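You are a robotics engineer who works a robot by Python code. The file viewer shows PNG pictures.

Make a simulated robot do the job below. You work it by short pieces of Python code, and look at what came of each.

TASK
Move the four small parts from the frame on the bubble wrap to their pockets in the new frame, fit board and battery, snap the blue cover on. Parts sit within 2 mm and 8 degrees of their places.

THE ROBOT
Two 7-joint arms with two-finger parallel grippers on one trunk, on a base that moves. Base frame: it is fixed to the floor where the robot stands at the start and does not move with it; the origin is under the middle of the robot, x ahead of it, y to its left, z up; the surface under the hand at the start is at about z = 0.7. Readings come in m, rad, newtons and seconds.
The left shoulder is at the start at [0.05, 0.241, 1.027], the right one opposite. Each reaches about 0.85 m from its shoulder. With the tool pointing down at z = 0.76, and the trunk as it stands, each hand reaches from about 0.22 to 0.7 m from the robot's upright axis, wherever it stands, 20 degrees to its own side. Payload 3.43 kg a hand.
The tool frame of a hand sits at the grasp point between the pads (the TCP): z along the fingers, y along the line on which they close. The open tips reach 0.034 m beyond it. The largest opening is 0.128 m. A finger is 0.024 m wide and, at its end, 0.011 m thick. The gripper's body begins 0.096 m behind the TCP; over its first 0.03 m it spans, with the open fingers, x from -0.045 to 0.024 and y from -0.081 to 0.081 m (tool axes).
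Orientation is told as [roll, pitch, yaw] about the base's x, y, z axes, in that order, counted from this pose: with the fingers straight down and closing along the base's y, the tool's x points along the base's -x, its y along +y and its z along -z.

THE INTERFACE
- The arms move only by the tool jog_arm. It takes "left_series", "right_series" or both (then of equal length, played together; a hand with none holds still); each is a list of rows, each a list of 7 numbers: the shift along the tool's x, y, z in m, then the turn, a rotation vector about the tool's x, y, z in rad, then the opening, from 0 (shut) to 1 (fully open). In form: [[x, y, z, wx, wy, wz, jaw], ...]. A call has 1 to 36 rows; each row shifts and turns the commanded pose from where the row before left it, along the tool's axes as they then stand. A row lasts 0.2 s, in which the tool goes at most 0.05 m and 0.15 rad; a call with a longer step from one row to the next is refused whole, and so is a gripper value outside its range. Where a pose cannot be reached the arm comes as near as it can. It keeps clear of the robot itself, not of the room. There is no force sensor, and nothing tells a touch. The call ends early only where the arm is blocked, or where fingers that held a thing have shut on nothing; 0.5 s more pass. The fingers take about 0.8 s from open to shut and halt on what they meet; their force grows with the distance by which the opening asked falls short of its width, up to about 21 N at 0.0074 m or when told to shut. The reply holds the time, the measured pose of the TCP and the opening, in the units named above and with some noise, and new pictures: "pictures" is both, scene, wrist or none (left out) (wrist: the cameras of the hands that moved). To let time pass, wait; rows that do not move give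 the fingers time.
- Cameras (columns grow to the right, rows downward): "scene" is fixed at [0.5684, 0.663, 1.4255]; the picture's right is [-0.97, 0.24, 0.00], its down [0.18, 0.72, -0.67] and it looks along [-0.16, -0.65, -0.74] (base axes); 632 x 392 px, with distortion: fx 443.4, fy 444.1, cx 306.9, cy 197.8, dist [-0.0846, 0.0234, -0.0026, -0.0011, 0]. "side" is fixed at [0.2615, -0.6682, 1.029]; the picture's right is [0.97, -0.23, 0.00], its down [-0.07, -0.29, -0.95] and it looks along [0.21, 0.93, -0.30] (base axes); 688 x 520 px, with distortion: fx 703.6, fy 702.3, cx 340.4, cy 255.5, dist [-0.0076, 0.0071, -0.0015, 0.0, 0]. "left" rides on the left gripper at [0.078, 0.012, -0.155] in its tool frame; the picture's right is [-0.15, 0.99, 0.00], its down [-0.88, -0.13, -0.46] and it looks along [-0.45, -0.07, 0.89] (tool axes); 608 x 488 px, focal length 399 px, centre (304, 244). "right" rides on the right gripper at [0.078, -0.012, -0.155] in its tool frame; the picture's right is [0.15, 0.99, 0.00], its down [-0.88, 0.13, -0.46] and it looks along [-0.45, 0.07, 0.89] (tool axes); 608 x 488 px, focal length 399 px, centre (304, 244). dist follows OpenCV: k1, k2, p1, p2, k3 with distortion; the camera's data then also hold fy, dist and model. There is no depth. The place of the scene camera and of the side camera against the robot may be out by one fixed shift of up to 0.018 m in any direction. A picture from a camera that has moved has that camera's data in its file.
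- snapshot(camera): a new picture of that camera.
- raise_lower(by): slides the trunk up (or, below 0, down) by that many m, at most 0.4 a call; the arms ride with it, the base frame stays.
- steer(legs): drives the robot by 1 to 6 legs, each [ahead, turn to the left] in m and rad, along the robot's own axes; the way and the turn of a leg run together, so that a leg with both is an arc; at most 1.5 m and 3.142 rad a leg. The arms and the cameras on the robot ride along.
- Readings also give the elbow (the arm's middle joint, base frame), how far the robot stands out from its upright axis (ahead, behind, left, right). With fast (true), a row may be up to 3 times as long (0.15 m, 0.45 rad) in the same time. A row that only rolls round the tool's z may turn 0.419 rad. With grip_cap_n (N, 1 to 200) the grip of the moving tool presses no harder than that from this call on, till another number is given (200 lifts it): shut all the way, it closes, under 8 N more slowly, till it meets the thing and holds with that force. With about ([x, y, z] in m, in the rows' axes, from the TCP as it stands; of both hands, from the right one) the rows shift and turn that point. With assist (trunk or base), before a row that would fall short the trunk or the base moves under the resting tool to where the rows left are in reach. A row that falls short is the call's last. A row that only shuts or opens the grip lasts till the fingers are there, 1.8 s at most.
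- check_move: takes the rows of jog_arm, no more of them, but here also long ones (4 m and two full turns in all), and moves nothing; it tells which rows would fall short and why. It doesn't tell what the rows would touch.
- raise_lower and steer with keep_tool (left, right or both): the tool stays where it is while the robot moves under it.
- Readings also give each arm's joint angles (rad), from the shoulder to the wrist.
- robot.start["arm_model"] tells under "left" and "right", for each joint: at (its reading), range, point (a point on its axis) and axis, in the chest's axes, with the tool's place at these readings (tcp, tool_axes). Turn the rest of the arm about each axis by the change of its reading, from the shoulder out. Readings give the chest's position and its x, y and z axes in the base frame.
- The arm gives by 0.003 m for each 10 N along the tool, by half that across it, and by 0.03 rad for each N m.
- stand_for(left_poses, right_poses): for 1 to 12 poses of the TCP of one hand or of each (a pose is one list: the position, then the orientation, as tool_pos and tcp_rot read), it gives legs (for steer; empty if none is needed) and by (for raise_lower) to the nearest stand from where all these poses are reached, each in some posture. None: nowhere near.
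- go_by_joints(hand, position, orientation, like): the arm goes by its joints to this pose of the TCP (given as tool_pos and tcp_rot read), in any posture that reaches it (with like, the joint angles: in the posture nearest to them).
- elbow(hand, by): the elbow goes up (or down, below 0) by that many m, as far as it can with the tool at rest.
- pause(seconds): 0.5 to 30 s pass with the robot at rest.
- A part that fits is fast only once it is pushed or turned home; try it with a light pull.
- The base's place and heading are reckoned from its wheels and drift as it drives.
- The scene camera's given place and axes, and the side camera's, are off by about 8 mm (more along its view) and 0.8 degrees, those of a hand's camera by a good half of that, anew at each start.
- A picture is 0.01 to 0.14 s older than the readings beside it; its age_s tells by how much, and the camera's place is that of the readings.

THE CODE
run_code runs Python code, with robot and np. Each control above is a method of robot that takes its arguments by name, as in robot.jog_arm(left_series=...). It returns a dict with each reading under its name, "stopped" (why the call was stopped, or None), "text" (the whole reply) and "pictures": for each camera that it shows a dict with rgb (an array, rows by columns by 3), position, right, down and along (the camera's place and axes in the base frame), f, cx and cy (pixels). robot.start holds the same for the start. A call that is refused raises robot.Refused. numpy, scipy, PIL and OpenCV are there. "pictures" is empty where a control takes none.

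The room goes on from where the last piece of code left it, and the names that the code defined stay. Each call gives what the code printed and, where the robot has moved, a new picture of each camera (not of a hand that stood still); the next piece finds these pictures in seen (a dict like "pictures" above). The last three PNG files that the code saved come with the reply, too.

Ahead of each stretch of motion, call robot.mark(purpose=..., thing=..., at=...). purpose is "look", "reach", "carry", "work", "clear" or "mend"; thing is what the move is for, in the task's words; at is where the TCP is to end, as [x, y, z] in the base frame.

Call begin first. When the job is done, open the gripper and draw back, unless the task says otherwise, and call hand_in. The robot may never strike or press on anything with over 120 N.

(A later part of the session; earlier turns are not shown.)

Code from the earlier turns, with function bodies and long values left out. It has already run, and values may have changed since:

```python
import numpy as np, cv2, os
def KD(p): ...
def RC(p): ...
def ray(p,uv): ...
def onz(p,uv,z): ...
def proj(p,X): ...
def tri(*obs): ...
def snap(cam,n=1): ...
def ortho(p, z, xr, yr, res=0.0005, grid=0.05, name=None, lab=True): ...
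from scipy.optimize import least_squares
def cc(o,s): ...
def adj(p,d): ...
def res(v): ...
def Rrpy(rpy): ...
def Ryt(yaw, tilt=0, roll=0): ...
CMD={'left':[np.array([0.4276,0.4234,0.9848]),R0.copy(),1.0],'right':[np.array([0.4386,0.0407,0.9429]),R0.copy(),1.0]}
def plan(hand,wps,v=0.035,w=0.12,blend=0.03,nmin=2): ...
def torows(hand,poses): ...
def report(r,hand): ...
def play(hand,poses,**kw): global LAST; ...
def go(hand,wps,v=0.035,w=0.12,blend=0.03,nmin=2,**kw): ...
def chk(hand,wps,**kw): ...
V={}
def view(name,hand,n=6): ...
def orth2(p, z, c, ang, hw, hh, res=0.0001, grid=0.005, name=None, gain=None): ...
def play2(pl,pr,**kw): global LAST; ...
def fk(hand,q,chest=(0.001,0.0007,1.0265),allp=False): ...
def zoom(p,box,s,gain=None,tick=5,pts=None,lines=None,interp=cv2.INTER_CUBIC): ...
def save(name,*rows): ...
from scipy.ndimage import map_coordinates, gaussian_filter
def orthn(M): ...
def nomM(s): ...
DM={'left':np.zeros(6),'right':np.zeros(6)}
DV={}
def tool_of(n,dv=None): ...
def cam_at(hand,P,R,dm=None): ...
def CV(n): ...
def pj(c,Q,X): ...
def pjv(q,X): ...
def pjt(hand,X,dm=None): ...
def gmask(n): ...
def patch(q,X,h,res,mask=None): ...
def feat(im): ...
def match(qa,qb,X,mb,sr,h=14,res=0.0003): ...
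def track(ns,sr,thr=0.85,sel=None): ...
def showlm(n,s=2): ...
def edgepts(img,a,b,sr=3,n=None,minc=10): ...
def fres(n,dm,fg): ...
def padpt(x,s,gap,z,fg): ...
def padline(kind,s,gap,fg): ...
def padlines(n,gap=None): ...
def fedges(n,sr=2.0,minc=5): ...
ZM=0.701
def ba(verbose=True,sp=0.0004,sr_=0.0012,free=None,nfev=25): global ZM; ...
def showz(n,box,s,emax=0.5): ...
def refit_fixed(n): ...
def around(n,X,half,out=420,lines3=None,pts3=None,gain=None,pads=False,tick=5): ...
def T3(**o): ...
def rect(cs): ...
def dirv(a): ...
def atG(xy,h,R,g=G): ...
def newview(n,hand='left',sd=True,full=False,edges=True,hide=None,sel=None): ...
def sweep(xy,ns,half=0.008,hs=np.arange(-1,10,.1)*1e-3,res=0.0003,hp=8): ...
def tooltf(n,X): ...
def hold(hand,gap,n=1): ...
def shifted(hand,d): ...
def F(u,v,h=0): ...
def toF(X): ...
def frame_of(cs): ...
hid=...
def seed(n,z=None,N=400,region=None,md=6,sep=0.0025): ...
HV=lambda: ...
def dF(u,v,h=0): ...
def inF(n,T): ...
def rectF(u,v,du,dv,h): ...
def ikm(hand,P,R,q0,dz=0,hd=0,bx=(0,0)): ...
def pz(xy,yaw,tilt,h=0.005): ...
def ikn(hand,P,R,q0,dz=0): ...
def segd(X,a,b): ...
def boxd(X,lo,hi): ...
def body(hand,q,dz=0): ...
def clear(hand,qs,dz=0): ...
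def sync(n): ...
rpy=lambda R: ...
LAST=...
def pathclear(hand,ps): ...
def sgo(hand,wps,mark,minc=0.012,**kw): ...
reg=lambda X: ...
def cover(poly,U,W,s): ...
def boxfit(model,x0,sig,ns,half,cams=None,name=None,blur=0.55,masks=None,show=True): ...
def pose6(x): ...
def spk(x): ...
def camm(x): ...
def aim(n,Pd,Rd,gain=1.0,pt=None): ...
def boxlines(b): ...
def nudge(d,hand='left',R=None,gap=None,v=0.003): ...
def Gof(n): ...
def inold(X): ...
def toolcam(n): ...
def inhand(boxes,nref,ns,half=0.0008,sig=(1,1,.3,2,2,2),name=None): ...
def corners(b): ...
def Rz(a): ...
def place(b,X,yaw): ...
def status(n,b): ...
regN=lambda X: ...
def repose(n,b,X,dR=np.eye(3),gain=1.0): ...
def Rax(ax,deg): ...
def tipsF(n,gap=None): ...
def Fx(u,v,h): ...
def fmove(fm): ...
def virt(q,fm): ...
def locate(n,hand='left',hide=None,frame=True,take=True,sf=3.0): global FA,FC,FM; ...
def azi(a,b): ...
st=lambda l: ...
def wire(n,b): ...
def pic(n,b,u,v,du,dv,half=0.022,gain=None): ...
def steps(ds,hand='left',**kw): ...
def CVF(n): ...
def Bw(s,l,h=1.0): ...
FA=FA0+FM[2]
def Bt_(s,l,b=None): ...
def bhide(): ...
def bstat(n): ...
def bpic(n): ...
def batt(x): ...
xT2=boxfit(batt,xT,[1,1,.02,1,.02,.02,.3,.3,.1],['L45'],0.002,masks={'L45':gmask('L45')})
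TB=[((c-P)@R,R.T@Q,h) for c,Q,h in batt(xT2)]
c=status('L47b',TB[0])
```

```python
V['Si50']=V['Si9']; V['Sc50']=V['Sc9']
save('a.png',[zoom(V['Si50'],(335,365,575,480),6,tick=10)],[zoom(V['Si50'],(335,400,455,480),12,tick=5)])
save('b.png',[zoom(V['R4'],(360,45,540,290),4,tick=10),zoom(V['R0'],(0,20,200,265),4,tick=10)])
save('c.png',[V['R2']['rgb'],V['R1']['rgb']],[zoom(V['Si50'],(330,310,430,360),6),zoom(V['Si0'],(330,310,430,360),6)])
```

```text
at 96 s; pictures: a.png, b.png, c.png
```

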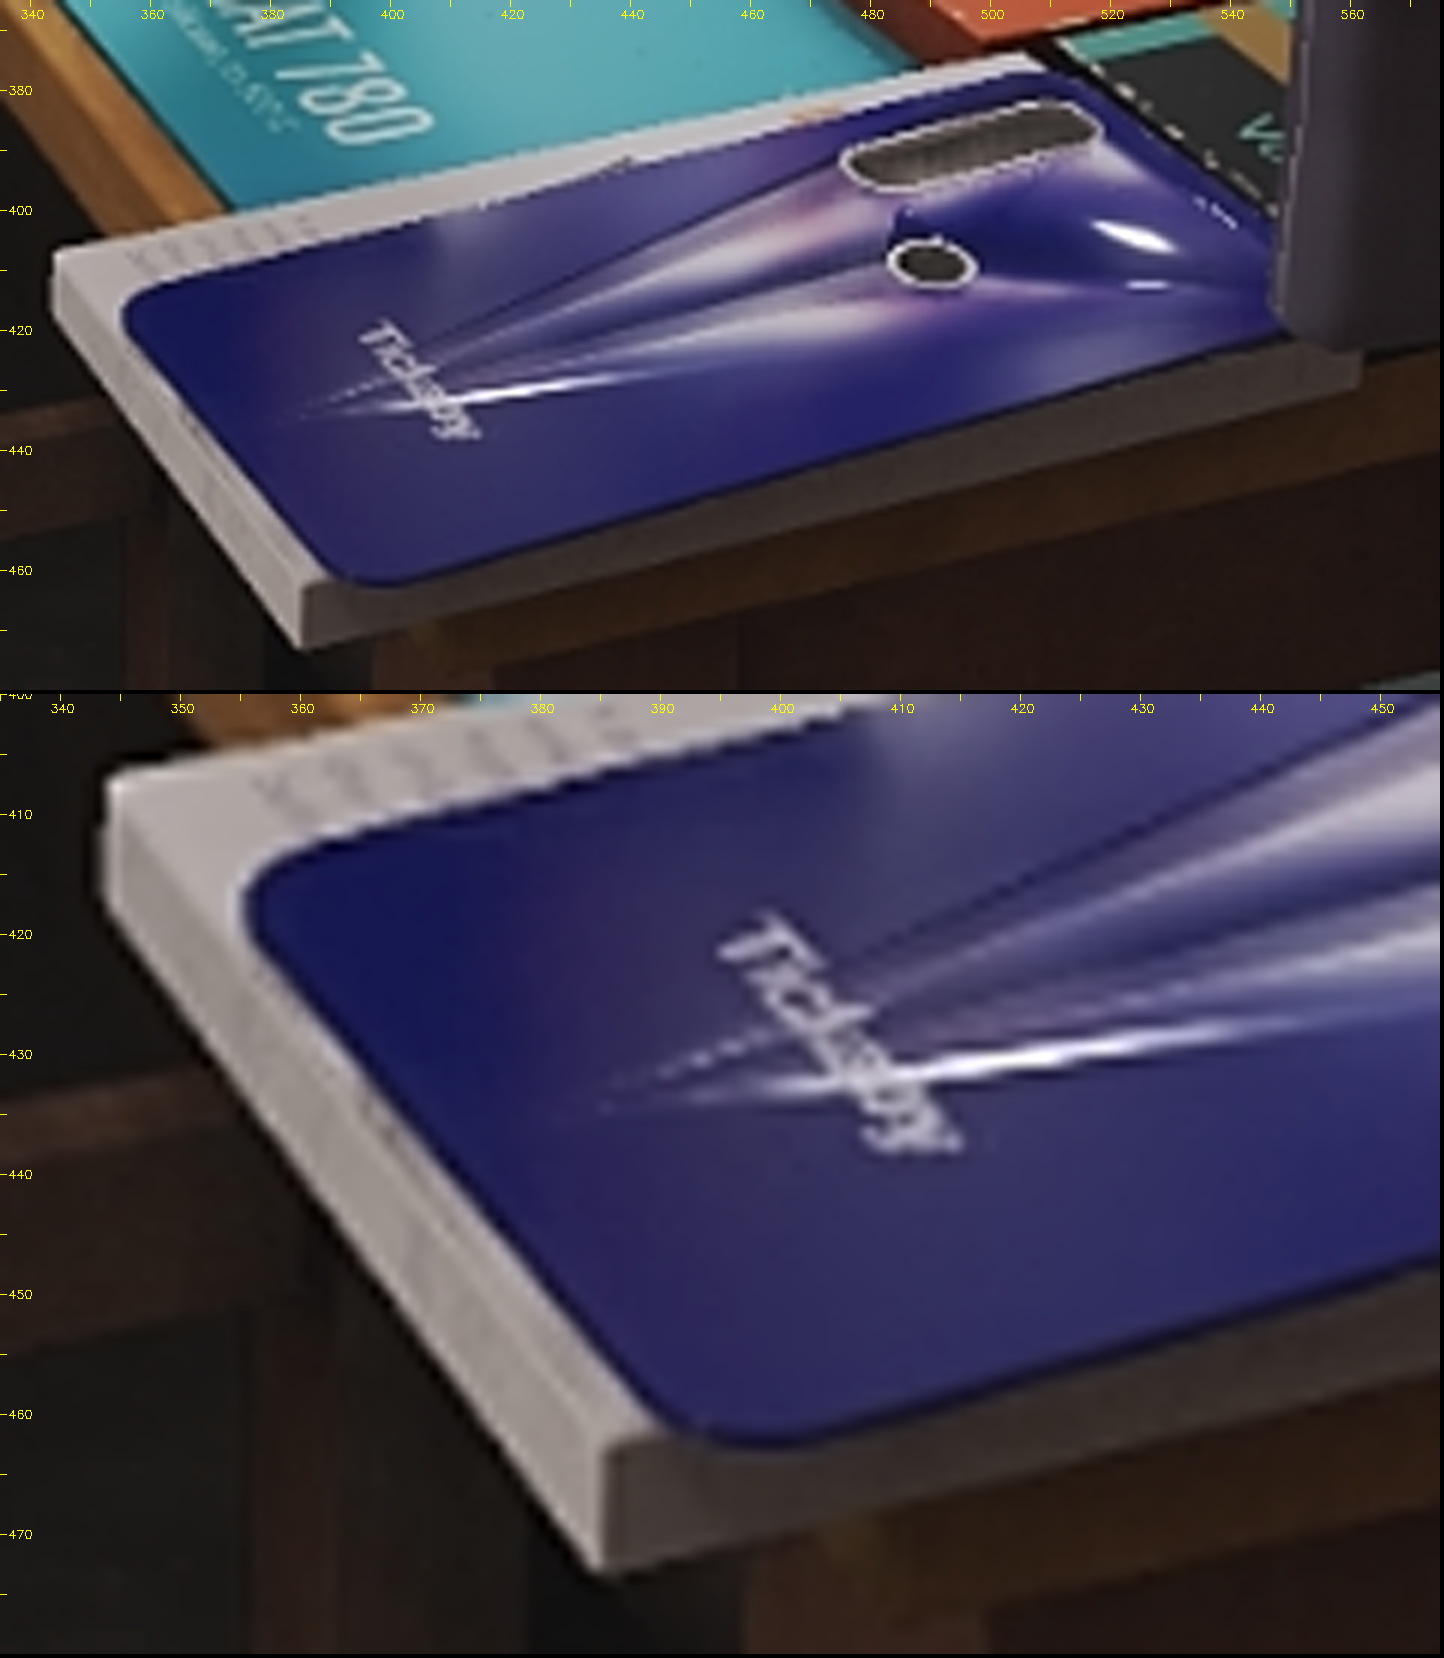

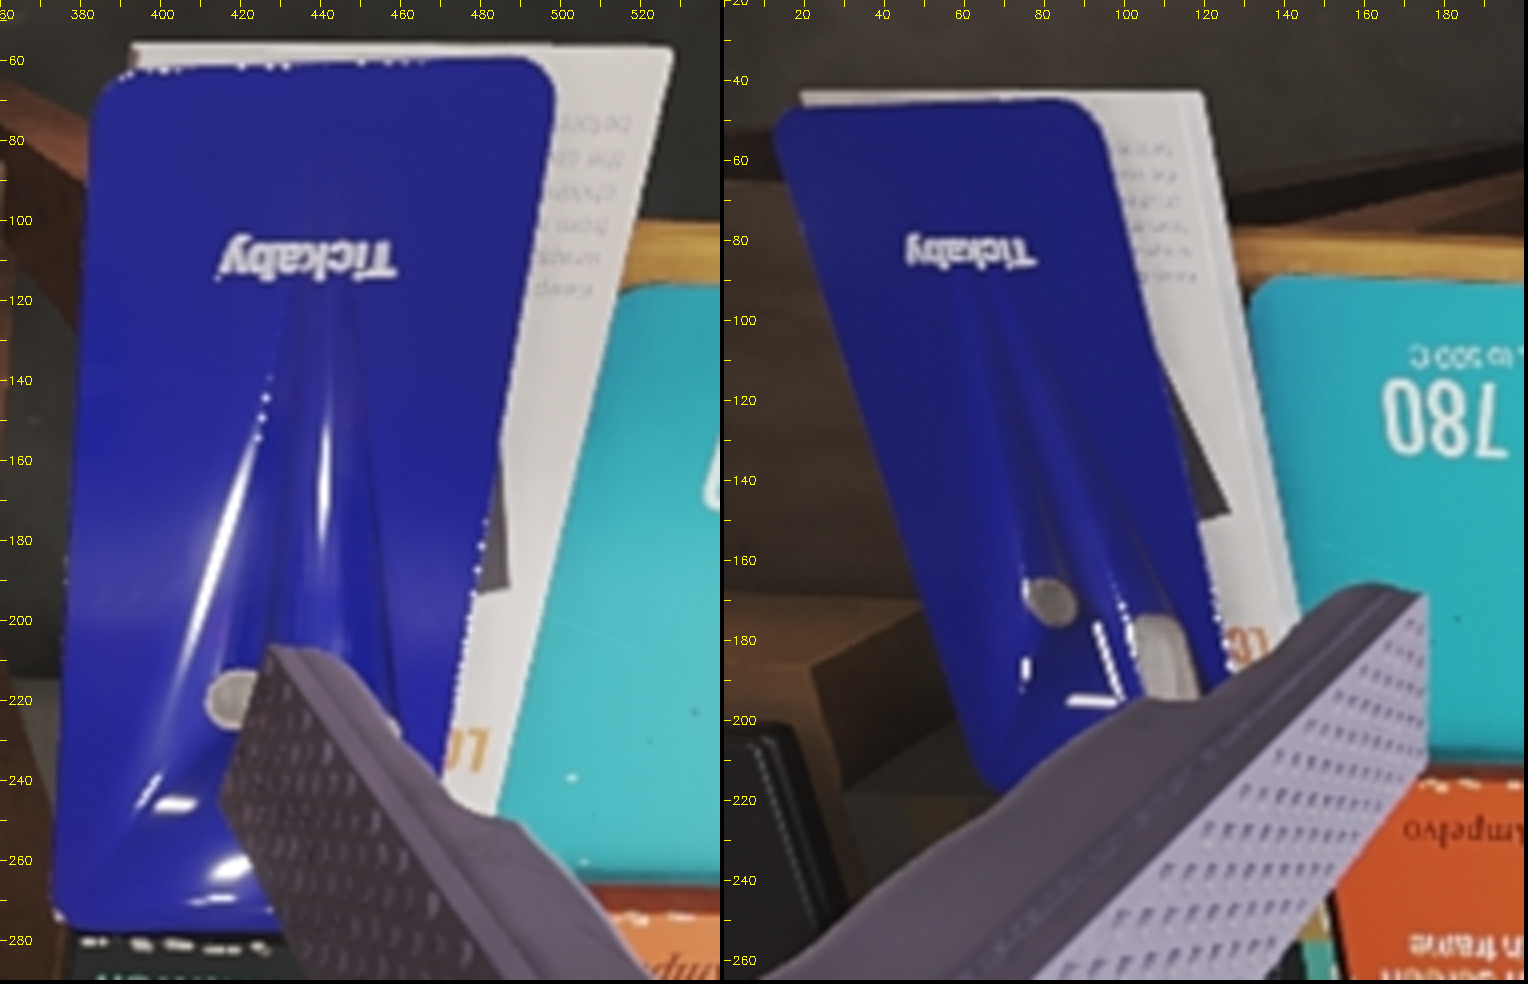

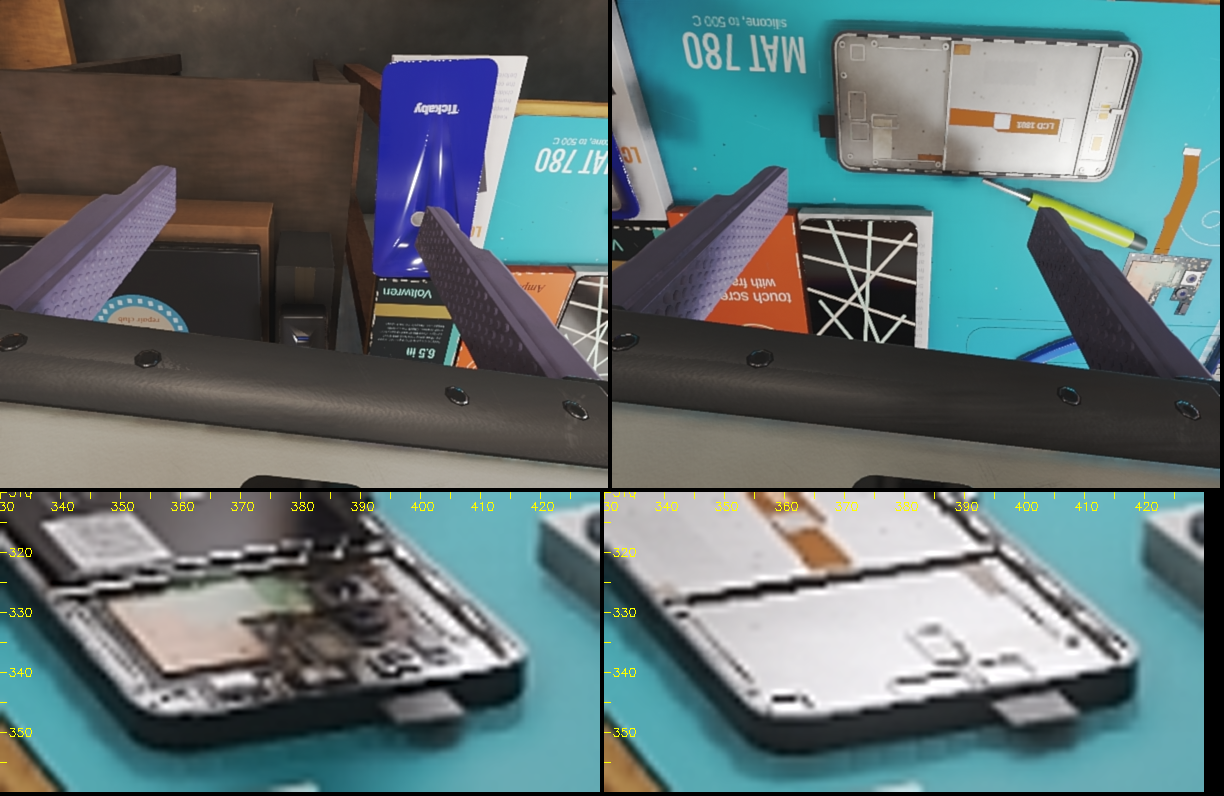

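```python
print({k:(v*1e3).round(2) for k,v in DV.items() if k[0]=='R'}, DM)
DV['R4']=DV['R3'].copy()
print('box corner near -y',T3(R4=(392.3,55.7),R0=(18.8,43),Si50=(385.3,461.6)))
print('box corner near +y',T3(R4=(528.3,56.2),R0=(119.3,42.7),Si50=(344,407)))
print('hole',T3(R4=(419,220),R0=(82,170.5),Si50=(490.3,409)))
def rrect(L,W,r,n=10,m=24):
    pts=[];nr=[]
    cs=[(L/2-r,W/2-r,0),(-L/2+r,W/2-r,90),(-L/2+r,-W/2+r,180),(L/2-r,-W/2+r,270)]
    for i,(cx,cy,a0) in enumerate(cs):
        for a in np.radians(a0+np.linspace(0,90,n)): pts.append((cx+r*np.cos(a),cy+r*np.sin(a))); nr.append((np.cos(a),np.sin(a)))
        a=np.radians(a0+90); c2=cs[(i+1)%4]; k=m*2 if i%2==0 else m
        for s in np.linspace(0,1,k+2)[1:-1]: pts.append((cx+(c2[0]-cx)*s+r*np.cos(a),cy+(c2[1]-cy)*s+r*np.sin(a))); nr.append((np.cos(a),np.sin(a)))
    return np.c_[np.array(pts),np.zeros(len(pts))]*1e-3,np.c_[np.array(nr),np.zeros(len(pts))]
def covsil(c,R,dims,q):
    L,W,r,T=dims; P,N=rrect(L,W,r); X=c+P@R.T; Nw=N@R.T; fac=((q['position']-X)*Nw).sum(1)>0
    X=X-np.outer(fac*T*1e-3,R[:,2]); u=pjv(q,X); tg=pjv(q,X+np.cross(R[:,2],Nw)*1e-4)-u; tg/=np.linalg.norm(tg,axis=1)[:,None]; nn=np.c_[-tg[:,1],tg[:,0]]
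    nn*=np.sign(((pjv(q,X+Nw*1e-4)-u)*nn).sum(1))[:,None]; return u,nn
def findedges(img,u,nn,sr,mask=None,minc=6,needblue=True):
    f=img.astype(np.float32); ss=np.arange(-sr-2,sr+2.01,.1); idx=[];E=[]
    for k in range(len(u)):
        x,y=u[k]
        if not(4<x<img.shape[1]-4 and 4<y<img.shape[0]-4) or (mask is not None and not mask[int(y),int(x)]): continue
        t=np.array([-nn[k,1],nn[k,0]]); P=u[k]+ss[:,None,None]*nn[k]+np.linspace(-1,1,5)[None,:,None]*t
        pr=np.stack([map_coordinates(f[...,j],[P[...,1]-.5,P[...,0]-.5],order=1,mode='nearest').mean(1) for j in range(3)],1)
        d=gaussian_filter(pr,(5,0),order=(1,0))*10; g=np.linalg.norm(d,axis=1); b=pr[:,2]-pr[:,:2].max(1)
        ok=np.zeros(len(ss),bool); ok[20:-20]=(b[:-40]>18)&(b[40:]<b[:-40]*.6) if needblue else True; g=g*ok; i=g.argmax()
        if g[i]>minc and ok[i-1] and ok[i+1]: idx.append(k);E.append(u[k]+ss[i]*nn[k])
    return np.array(idx,int),np.array(E).reshape(-1,2)
def covfit(x0,sig,cams,pose=pose6,masks={},srs=(6,3,2),name=None,shift={}):
    x0=np.array(x0,float); sig=np.array(sig,float); z=np.zeros(len(x0)+2*len(cams)); N=len(x0)
    def sil(z,i,n):
        x=x0+z[:N]*sig; u,nn=covsil(*pose(x),x[6:10],cams[n]); return u+z[N+2*i:N+2*i+2]*shift.get(n,0),nn
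    for sr in srs:
        O={n:findedges(cams[n]['rgb'],*sil(z,i,n),sr,masks.get(n)) for i,n in enumerate(cams)}
        def res(z):
            r=[]
            for i,n in enumerate(cams):
                u,nn=sil(z,i,n); k,E=O[n]; r.append(((E-u[k])*nn[k]).sum(1))
            return r
        rob=lambda r:np.sign(r)*np.sqrt(2*np.log1p(r*r/2)); sc=1.5 if sr==srs[0] else .3
        s=least_squares(lambda z:np.r_[rob(np.concatenate(res(z))/sc)*(.5 if sc<1 else 2),z],z); z=s.x
    x=x0+z[:N]*sig; sd=np.sqrt(np.diag(np.linalg.inv(s.jac.T@s.jac)))[:N]*sig
    print('fit',x.round(2).tolist(),'\n sd',sd.round(2).tolist(),{n:(len(r),round(float(np.median(abs(r))),2),(z[N+2*i:N+2*i+2]*shift.get(n,0)).round(2).tolist()) for i,(n,r) in enumerate(zip(cams,res(z))) if len(r)})
    if name:
        ims=[]
        for i,n in enumerate(cams):
            u,_=sil(z,i,n); H,W=cams[n]['rgb'].shape[:2]; b=[max(0,int(u[:,0].min())-8),max(0,int(u[:,1].min())-8),min(W,int(u[:,0].max())+8),min(H,int(u[:,1].max())+8)]
            ims.append(zoom(cams[n],b,max(1,min(600//(b[2]-b[0]),1000//(b[3]-b[1]))+ (1 if len(cams)<3 else 0)),tick=20,pts=O[n][1],lines=[(np.vstack([u,u[:1]]),(0,255,0))]))
        save(name,ims)
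    return x
cams={n:CV(n) for n in('R4','R0','Si50')}
mk={n:gmask(n) for n in('R4','R0')}; m=np.ones((520,688),np.uint8); m[:,544:]=0; mk['Si50']=m
xc=covfit([462,-180,12,9,0,0,165,75,9,1.2],[10,10,5,5,.01,.01,5,5,3,1],cams,masks=mk,srs=(14,8,4,2),name='a.png')
```

```text
{'R0': array([ 0.05,  0.29, -0.68,  1.04,  0.06,  0.63]), 'R1': array([-0.45, -0.68, -0.07,  1.69,  0.78,  0.32]), 'R2': array([ 0.46, -0.57, -0.18, -0.9 , -0.76, -0.83]), 'R3': array([ 0.8 , -0.04, -0.79, -1.37, -0.36,  0.41])} {'left': array([ 0.00180479,  0.00045846, -0.00657254,  0.00651472,  0.00530059, -0.00342965]), 'right': array([ 0.002102  ,  0.00288962, -0.0038871 ,  0.00882209, -0.00523225, -0.00768069])}
box corner near -y (array([ 0.4036, -0.2204,  0.7088]), [[1.6, 1.0], [-1.2, -0.5], [-0.0, 1.1]])
box corner near +y (array([ 0.3904, -0.1323,  0.7092]), [[1.8, 1.5], [-1.3, 0.6], [-1.4, 1.4]])
hole (array([ 0.512 , -0.1727,  0.7143]), [[0.3, -0.1], [-0.1, 0.1], [0.0, 0.2]])
fit [468.07, -176.87, 13.64, 11.39, 0.0, 0.0, 165.82, 75.2, 5.05, 2.57] 
 sd [2.48, 0.51, 0.15, 0.09, 0.01, 0.01, 4.85, 0.17, 2.26, 0.23] {'R4': (78, 0.35, [0.0, 0.0]), 'R0': (59, 0.48, [0.0, 0.0]), 'Si50': (99, 0.26, [0.0, 0.0])}
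at 96 s; pictures: a.png
```

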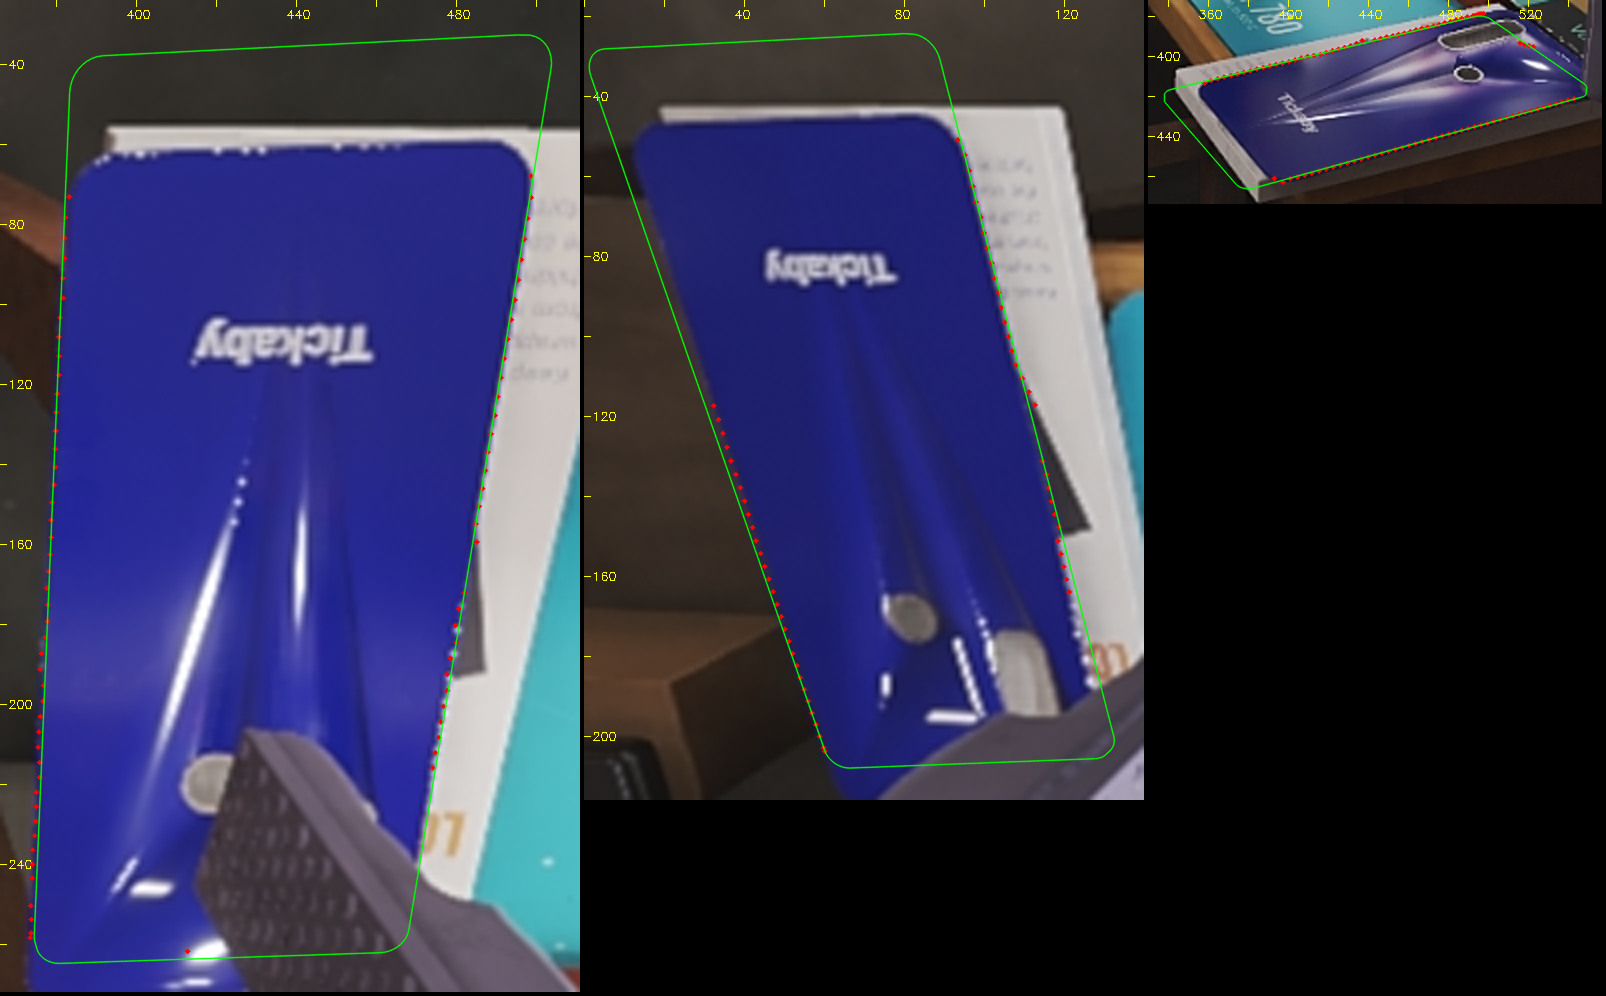

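```python
xc=covfit([481,-174.5,13,11,0,0,165,75,9,1.5],[10,10,5,5,1,1,5,5,3,1],cams,masks=mk,srs=(8,4,2),name='a.png',shift={'R0':1,'Si50':.5})
xc=covfit([481,-174.5,13,11,0,0,165,75,9,1.5],[10,10,5,5,.01,.01,5,5,3,1],cams,masks=mk,srs=(8,4,2),shift={'R0':1,'Si50':.5})
for n in cams: covfit(xc*[1,1,1,1,1,1,0,0,1,1]+[0,0,0,0,0,0,165,75,0,0],[10,10,5,5,.01,.01,.01,.01,3,1],{n:cams[n]},masks=mk,srs=(8,4,2))
```

```text
fit [482.77, -174.21, 12.68, 10.68, 0.89, 1.8, 166.81, 75.3, 9.32, 0.39] 
 sd [0.21, 0.21, 0.58, 0.06, 0.08, 0.11, 0.42, 0.22, 0.3, 0.25] {'R4': (139, 0.2, [0.0, -0.0]), 'R0': (116, 0.13, [0.34, 0.35]), 'Si50': (159, 0.09, [-0.44, -0.03])}
fit [483.08, -173.81, 12.59, 10.95, 0.0, 0.0, 167.33, 75.57, 9.67, 2.31] 
 sd [0.19, 0.21, 0.58, 0.07, 0.01, 0.01, 0.4, 0.24, 0.41, 0.27] {'R4': (143, 0.2, [-0.0, -0.0]), 'R0': (111, 0.9, [0.49, 0.19]), 'Si50': (157, 0.49, [-0.28, -0.78])}
fit [482.02, -174.86, 15.1, 10.89, 0.0, 0.0, 165.0, 75.0, 9.1, 2.23] 
 sd [0.09, 0.2, 0.45, 0.07, 0.01, 0.01, 0.01, 0.01, 0.41, 0.73] {'R4': (144, 0.2, [0.0, 0.0])}
fit [483.05, -178.84, 4.49, 10.21, 0.0, 0.0, 165.0, 75.0, 9.88, 1.43] 
 sd [0.3, 1.54, 2.34, 0.11, 0.01, 0.01, 0.01, 0.01, 0.52, 0.89] {'R0': (121, 0.19, [0.0, 0.0])}
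fit [479.99, -179.93, 17.31, 11.92, 0.01, 0.0, 165.0, 75.0, 9.63, 2.27] 
 sd [0.69, 1.8, 1.03, 0.12, 0.01, 0.01, 0.01, 0.01, 0.82, 0.26] {'Si50': (156, 0.11, [0.0, 0.0])}
at 96 s; pictures: a.png
```

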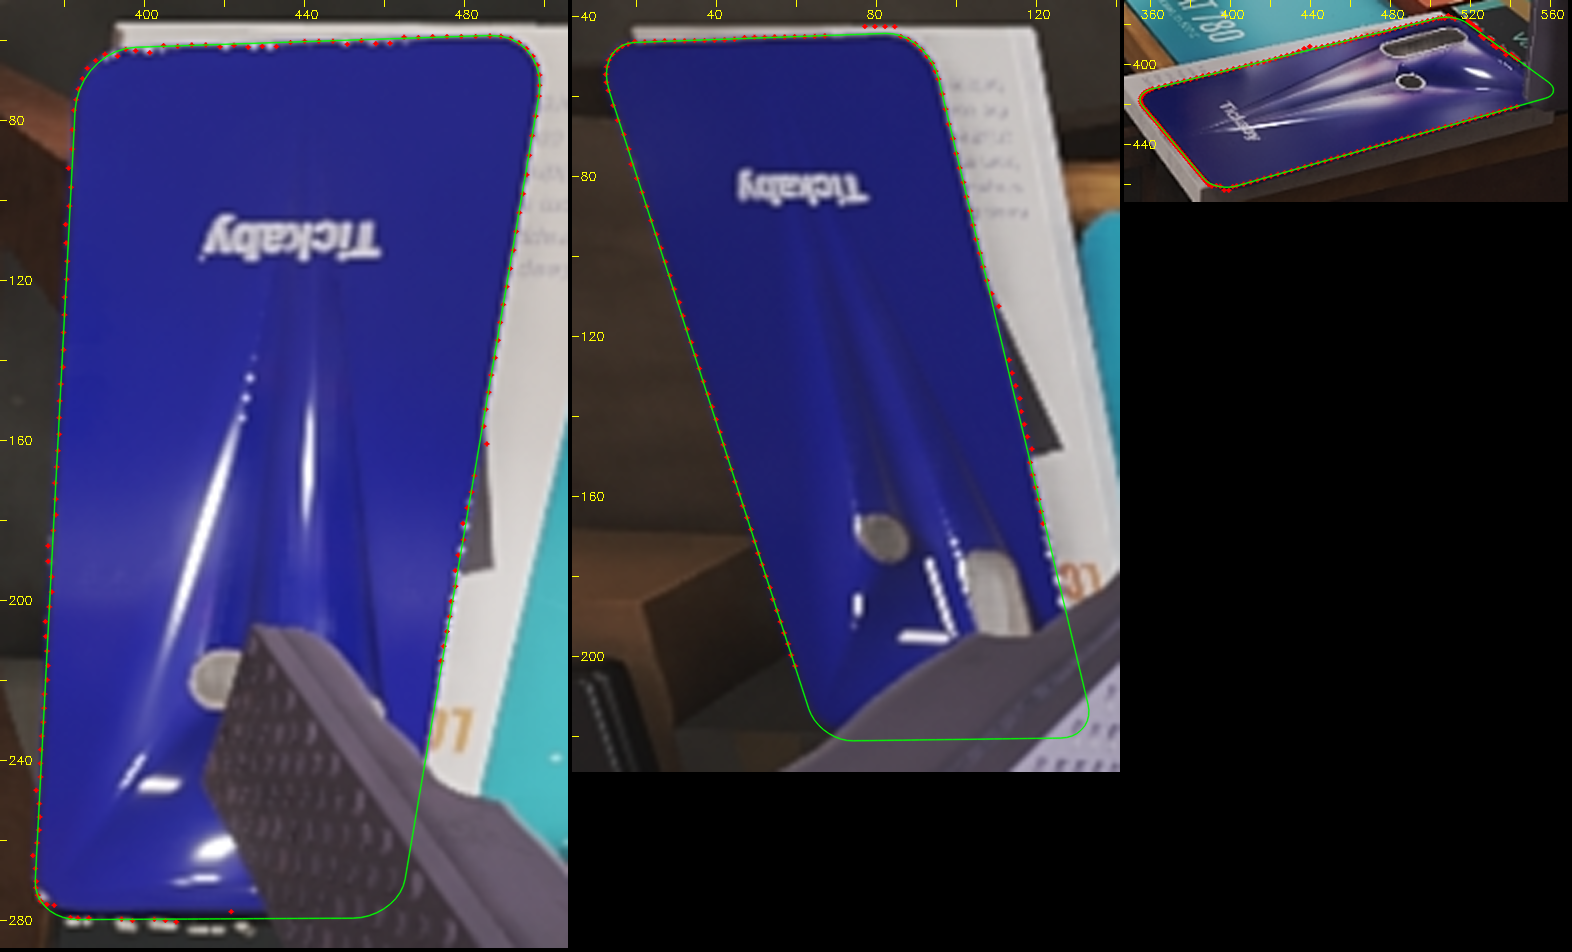

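```python
xt=np.array([482.77,-174.21,12.68,10.68,0.89,1.8,166,75.3,9.32,0.6])
def ol(n,x): 
    u,_=covsil(*pose6(x),x[6:10],CV(n)); return np.vstack([u,u[:1]])
save('a.png',[zoom(V['R1'],(0,60,90,240),6,tick=10),zoom(V['R1'],(0,60,90,240),6,tick=10,lines=[ol('R1',xt),(ol('R1',xc),(0,255,0))])])
save('b.png',[zoom(V['Sc0'],(220,105,320,165),12,tick=10)],[zoom(V['Si0'],(450,365,580,450),10,tick=10,gain=(0,160))])
for n in V:
    if n[0] in 'LR':
        u=pjv(CV(n),np.array([[.483,-.174,.714],[.475,-.137,.714]])); q=CV(n)
        if ((u>0)&(u<[608,400])).all(1).any(): print(n,u.round())
```

```text
R0 [[ 78. 142.]
 [116. 139.]]
R2 [[428. 183.]
 [480. 180.]]
L19 [[313. 350.]
 [305. 327.]]
L20 [[314. 358.]
 [306. 336.]]
L21 [[314. 358.]
 [306. 335.]]
L25 [[308. 356.]
 [297. 333.]]
L26 [[305. 359.]
 [294. 337.]]
L27 [[307. 361.]
 [295. 339.]]
L28 [[309. 361.]
 [297. 339.]]
R3 [[429. 184.]
 [480. 181.]]
R4 [[429. 184.]
 [480. 181.]]
at 96 s; pictures: a.png, b.png
```

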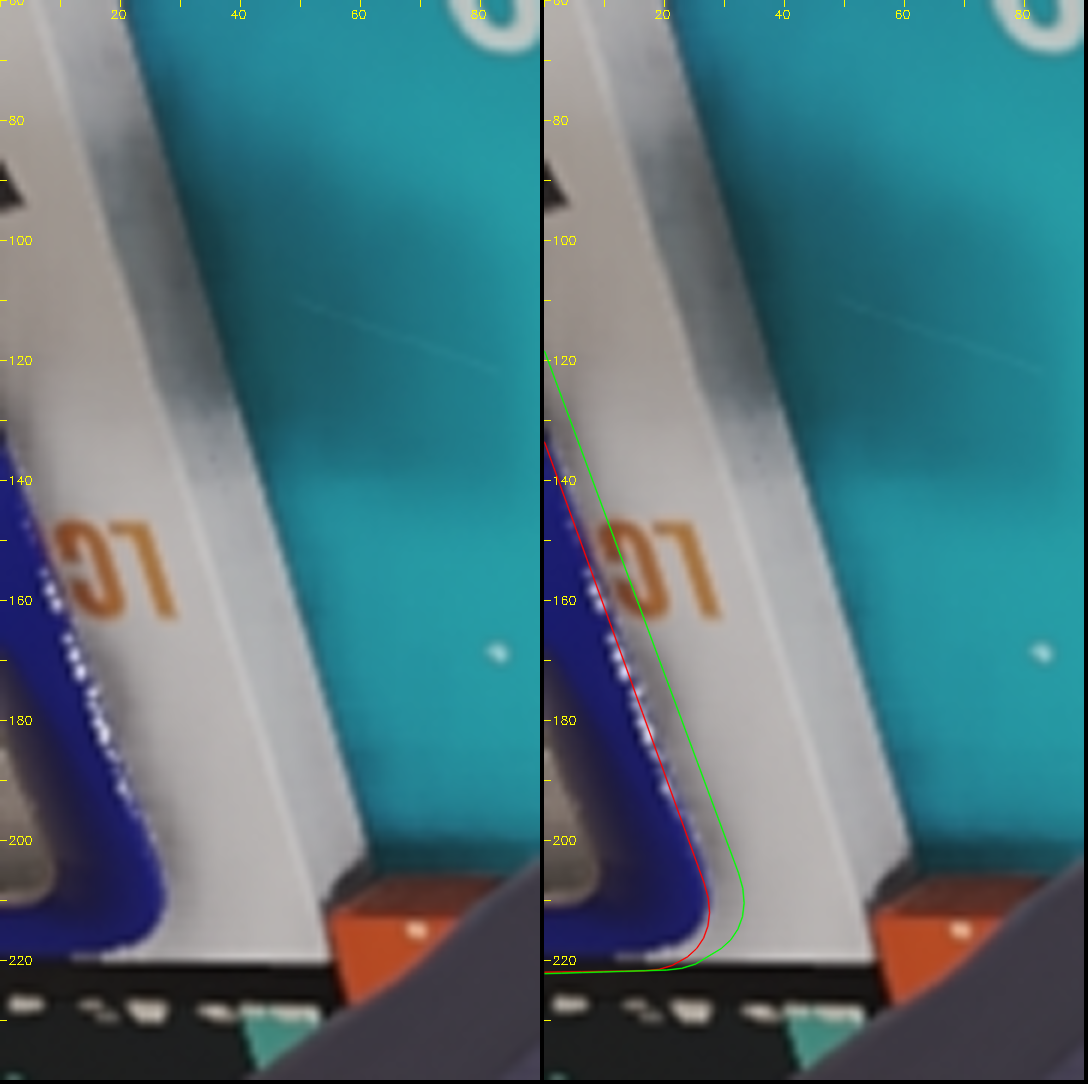

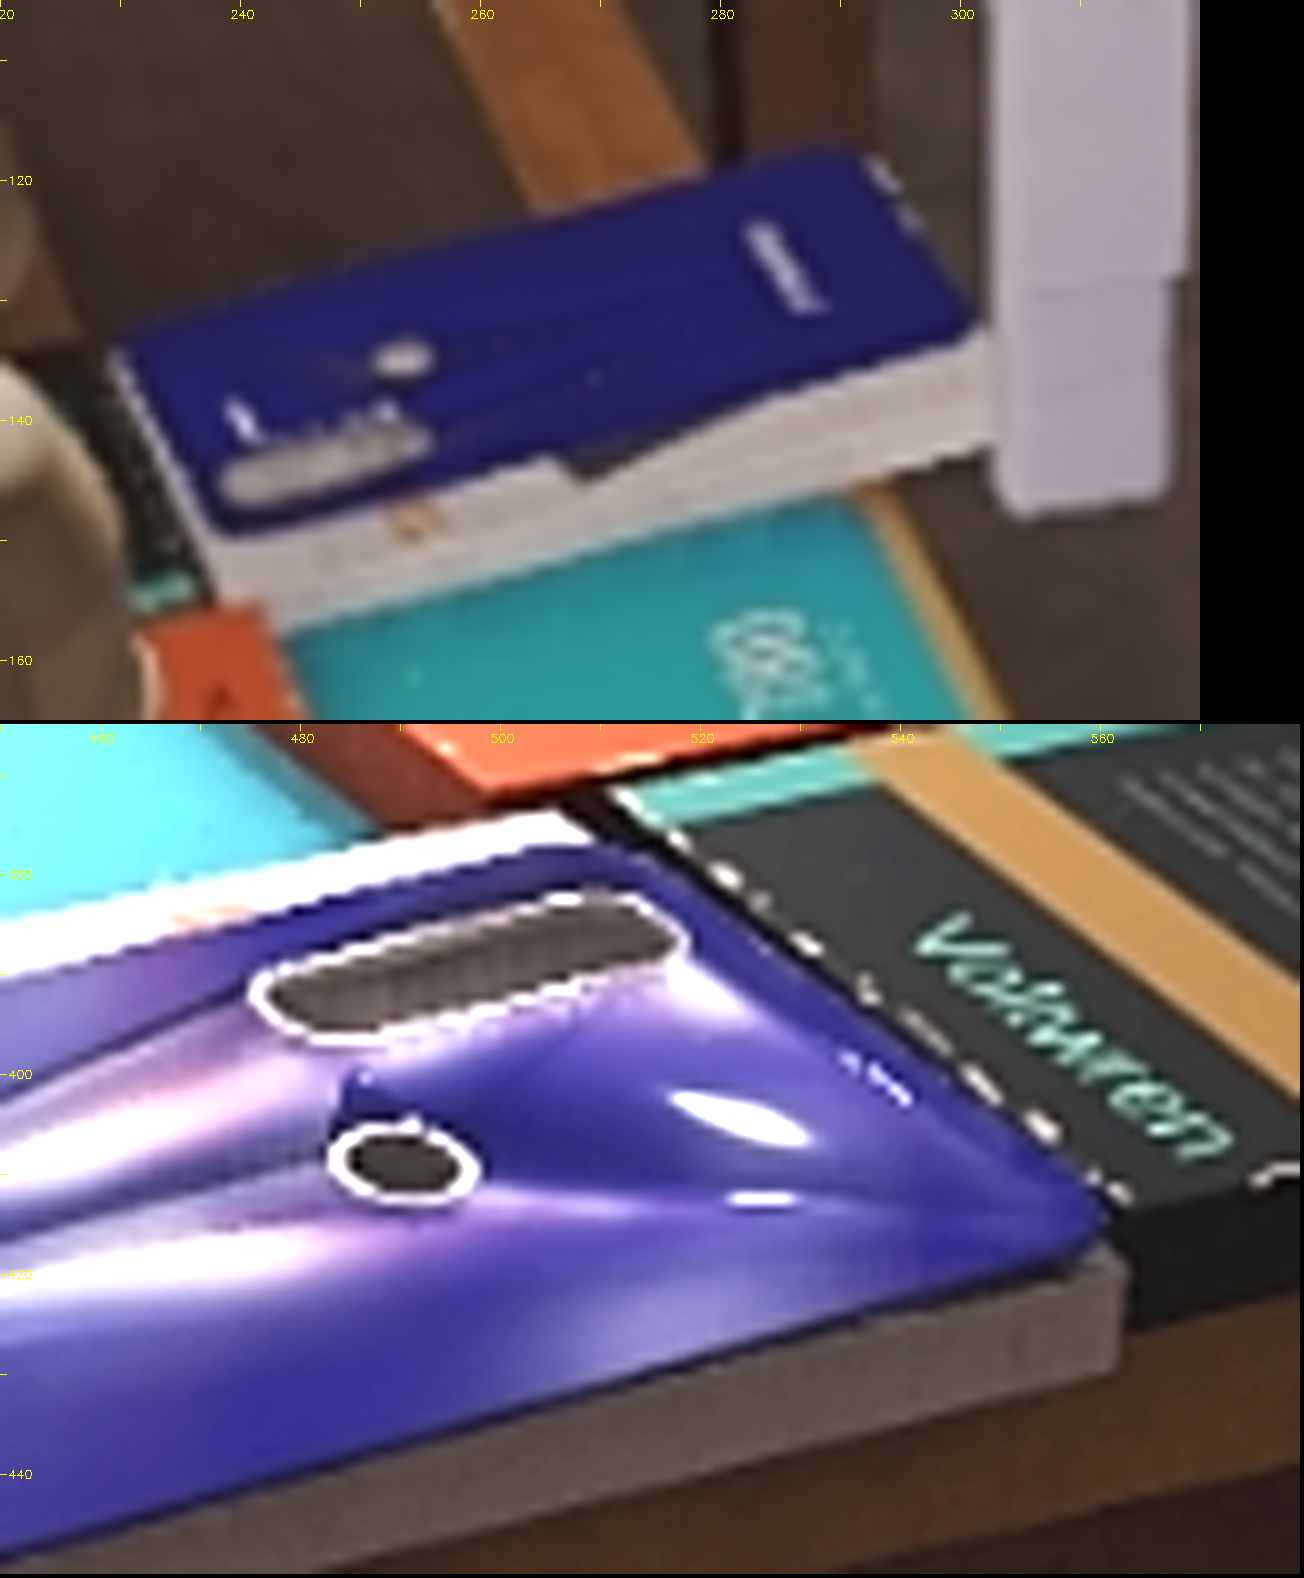

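```python
cams={n:CV(n) for n in('R4','R0','R1','Si0','Sc0')}
mk={n:gmask(n) for n in('R4','R0','R1')}; mk['R4'][272:]=0; m=np.ones((392,632),np.uint8); m[:,300:]=0; mk['Sc0']=m
xt=covfit(xt*[1,1,1,1,1,1,0,1,1,1]+[0,0,0,0,0,0,165,0,0,0],[10,10,5,5,3,3,5,5,3,1],cams,masks=mk,srs=(4,2,1.5),shift={'R0':.7,'R1':.7,'R4':.5,'Si0':.3,'Sc0':.5})
def lin(n,a,b,sr=2):
    E=edgepts(V[n]['rgb'],a,b,sr,minc=2); return E
save('a.png',[zoom(V['R4'],(470,150,510,250),9,gain=(60,230)),zoom(V['R0'],(105,120,150,200),9,gain=(60,230)),zoom(V['R1'],(0,80,40,170),9,gain=(40,200))],[zoom(V['Si0'],(425,370,515,402),14,gain=(60,230))])
save('b.png',[zoom(V['R4'],(385,48,405,68),20),zoom(V['R4'],(515,48,535,68),20),zoom(V['R0'],(10,35,30,55),20),zoom(V['R0'],(108,35,128,55),20)],[zoom(V['Si0'],(376,455,396,477),20),zoom(V['Si0'],(338,400,358,422),20),zoom(V['Si0'],(497,366,517,386),20),zoom(V['Si0'],(550,410,570,432),20,gain=(0,130))])
```

```text
fit [482.18, -174.36, 12.84, 10.67, 0.88, 1.85, 166.14, 75.24, 9.33, 0.33] 
 sd [0.2, 0.22, 0.3, 0.05, 0.07, 0.1, 0.3, 0.16, 0.28, 0.22] {'R4': (125, 0.14, [-0.09, 0.46]), 'R0': (120, 0.11, [0.58, 0.73]), 'R1': (20, 0.34, [-0.66, -0.39]), 'Si0': (164, 0.11, [-0.27, 0.08]), 'Sc0': (146, 0.11, [-0.39, 0.42])}
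at 96 s; pictures: a.png, b.png
```

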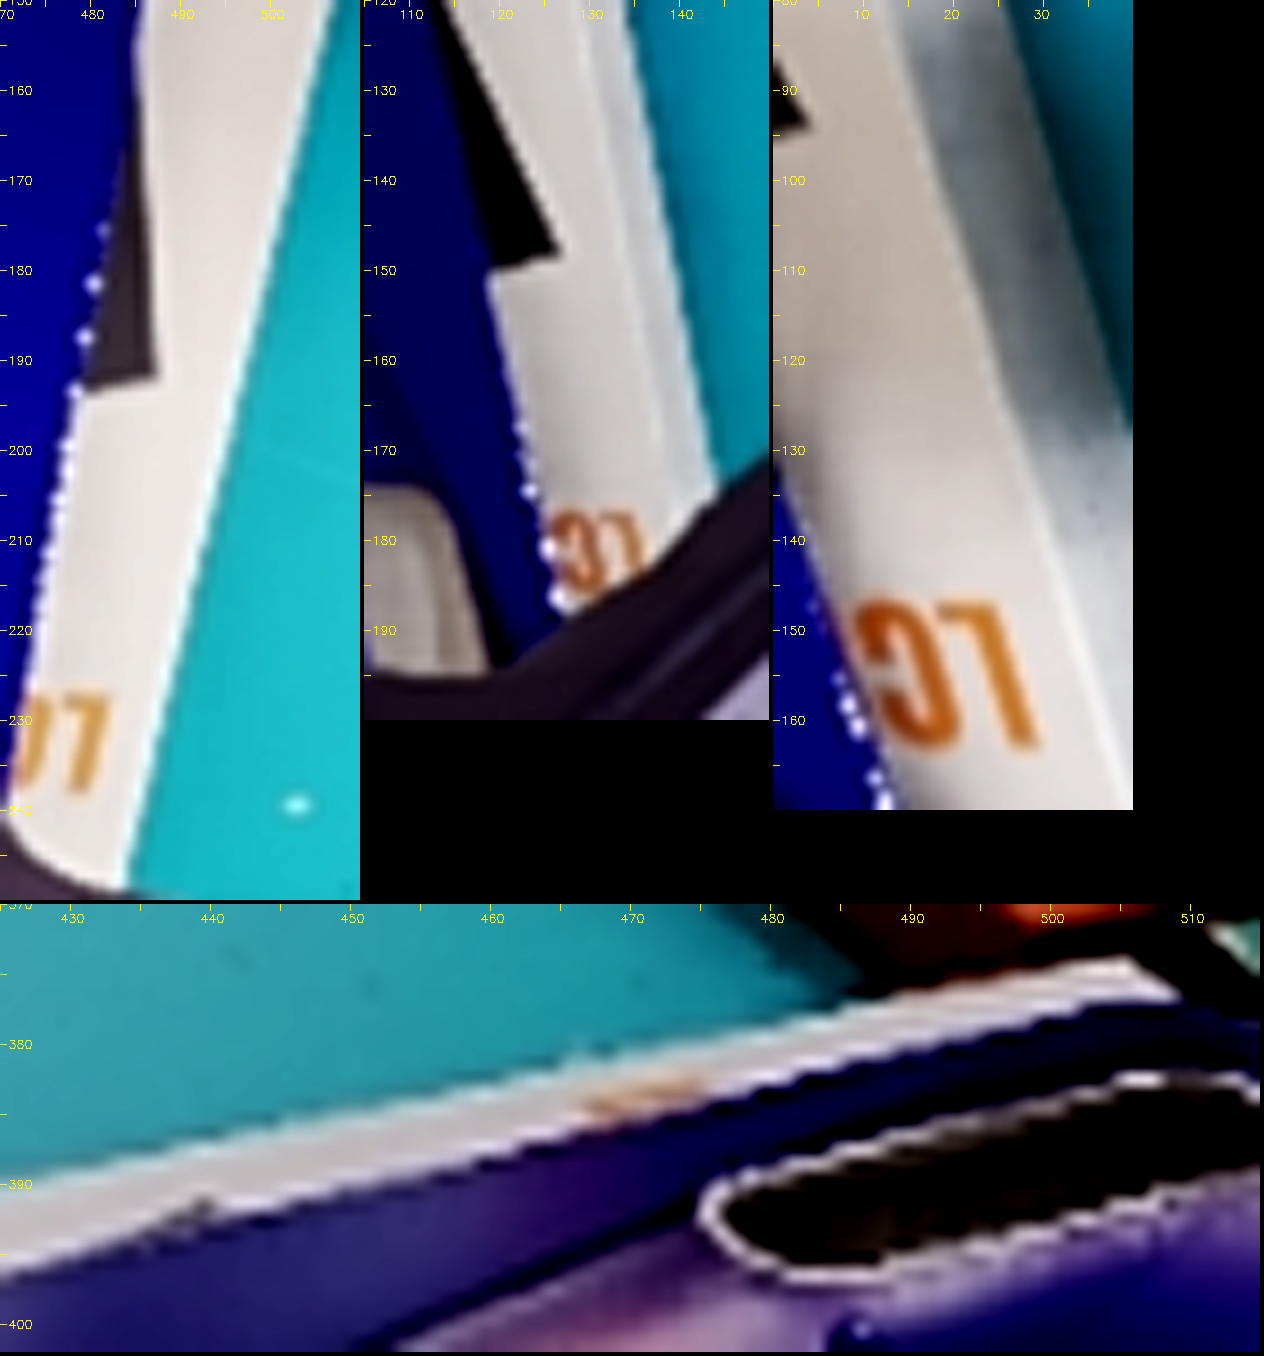

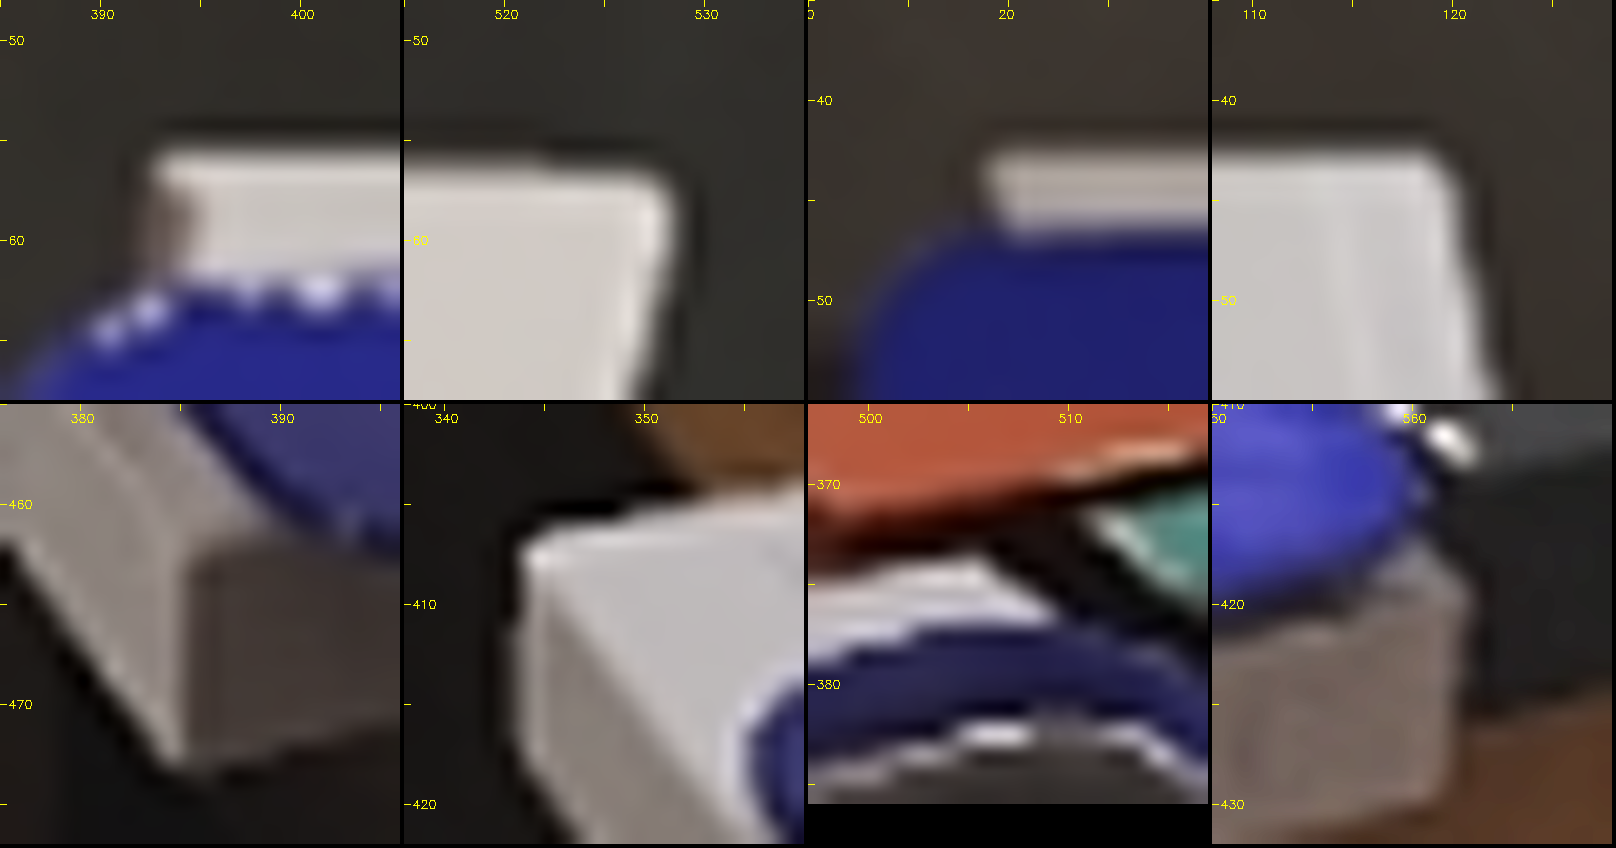

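```python
A=T3(R4=(487.7,192.3),R0=(127.3,148.3),R1=(4.4,94.3),Si0=(440,390.8)); print('black corner',A)
B=T3(R4=(482.5,227),R0=(134.3,176.7),R1=(25.2,146.8)); print('L corner',B)
C=T3(R4=(480,238.2),R1=(29.6,163.3),Si0=(475,382)); print('L top',C)
D=T3(R4=(394.5,57.3),R0=(18.6,43.5),Si0=(385.2,462.3)); print('near -y',D)
E=T3(R4=(528.6,58.5),R0=(113.3,44),Si0=(343.7,406.8)); print('near +y',E)
F_=T3(R1=(55,220.5),Si0=(505.3,373.4)); print('far +y',F_)
q=CV('Si0'); zb=0.7112
BX=np.array([onz(q,u,zb) for u in[(385.2,462.3),(343.7,406.8),(505.3,373.4),(563,419.3)]]); print(BX, np.linalg.norm(BX-np.roll(BX,1,0),axis=1))
c,R=pose6(xt); print('box corners in cover frame',((BX-c)@R*1e3).round(1))
for a in(-73,0,73):
    print([((c+R@[a*1e-3,b*1e-3,0])[2]).round(4) for b in(-37.5,37.5)])
print({k:v for k,v in LAST.items() if k not in('pictures','text')})
```

```text
black corner (array([ 0.4829, -0.1275,  0.7121]), [[0.0, 0.2], [-0.0, 0.2], [-0.1, -0.1], [-0.3, 0.1]])
L corner (array([ 0.511 , -0.1213,  0.7121]), [[-0.2, 0.0], [0.5, 0.0], [-0.9, -0.1]])
L top (array([ 0.5207, -0.1197,  0.7124]), [[0.1, 0.1], [-0.2, 0.1], [-0.2, 0.2]])
near -y (array([ 0.4039, -0.2197,  0.7087]), [[0.1, 0.2], [-0.1, -0.4], [0.3, 0.0]])
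near +y (array([ 0.3911, -0.135 ,  0.7124]), [[-0.3, -0.1], [0.2, -0.3], [0.3, -0.2]])
far +y (array([ 0.5564, -0.1095,  0.7122]), [[0.0, -0.0], [-0.0, -0.0]])
[[ 0.4025815  -0.22326615  0.7112    ]
 [ 0.39120296 -0.13324075  0.7112    ]
 [ 0.55734911 -0.10770708  0.7112    ]
 [ 0.56698188 -0.19814849  0.7112    ]] [0.16630809 0.09074164 0.16809673 0.09095295]
box corners in cover frame [[-87.3 -33.4  -0.4]
 [-81.8  57.2  -3.4]
 [ 86.2  51.4  -5.8]
 [ 78.9 -39.2  -2.8]]
[np.float64(0.7117), np.float64(0.7141)]
[np.float64(0.7128), np.float64(0.7152)]
[np.float64(0.7139), np.float64(0.7164)]
{'stopped': None, 'time': 95.5, 'left_tool_pos': [0.4581, 0.0933, 0.7445], 'left_tcp_rot': [-0.001, -0.004, -1.459], 'left_finger_gap': 0.0709, 'left_joint angles': [1.782, 0.45, -1.89, 1.695, 1.74, -1.321, -0.267], 'left_elbow': [0.3321, 0.3626, 1.0519], 'right_tool_pos': [0.4794, -0.2693, 0.8398], 'right_tcp_rot': [0.0, 0.0, -0.001], 'right_finger_gap': 0.1281, 'right_joint angles': [1.864, 0.881, -1.723, 1.677, -1.379, 1.627, -2.354], 'right_elbow': [0.2558, -0.4681, 1.0551], "left joints allow a turn about the tool's z of": [2.618, -3.316], 'trunk travel left (down, up)': [-0.168, 0.233], 'robot x, y, heading': [-0.0039, 0.0009, -0.003], 'stands out': [0.528, 0.28, 0.425, 0.534], 'chest position': [0.0001, 0.0005, 0.997], 'chest axes': [[1.0, 0.0, 0.0], [0.0, 1.0, 0.0], [0.0, 0.0, 1.0]]}
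at 96 s; pictures: none, as the robot has not moved
```

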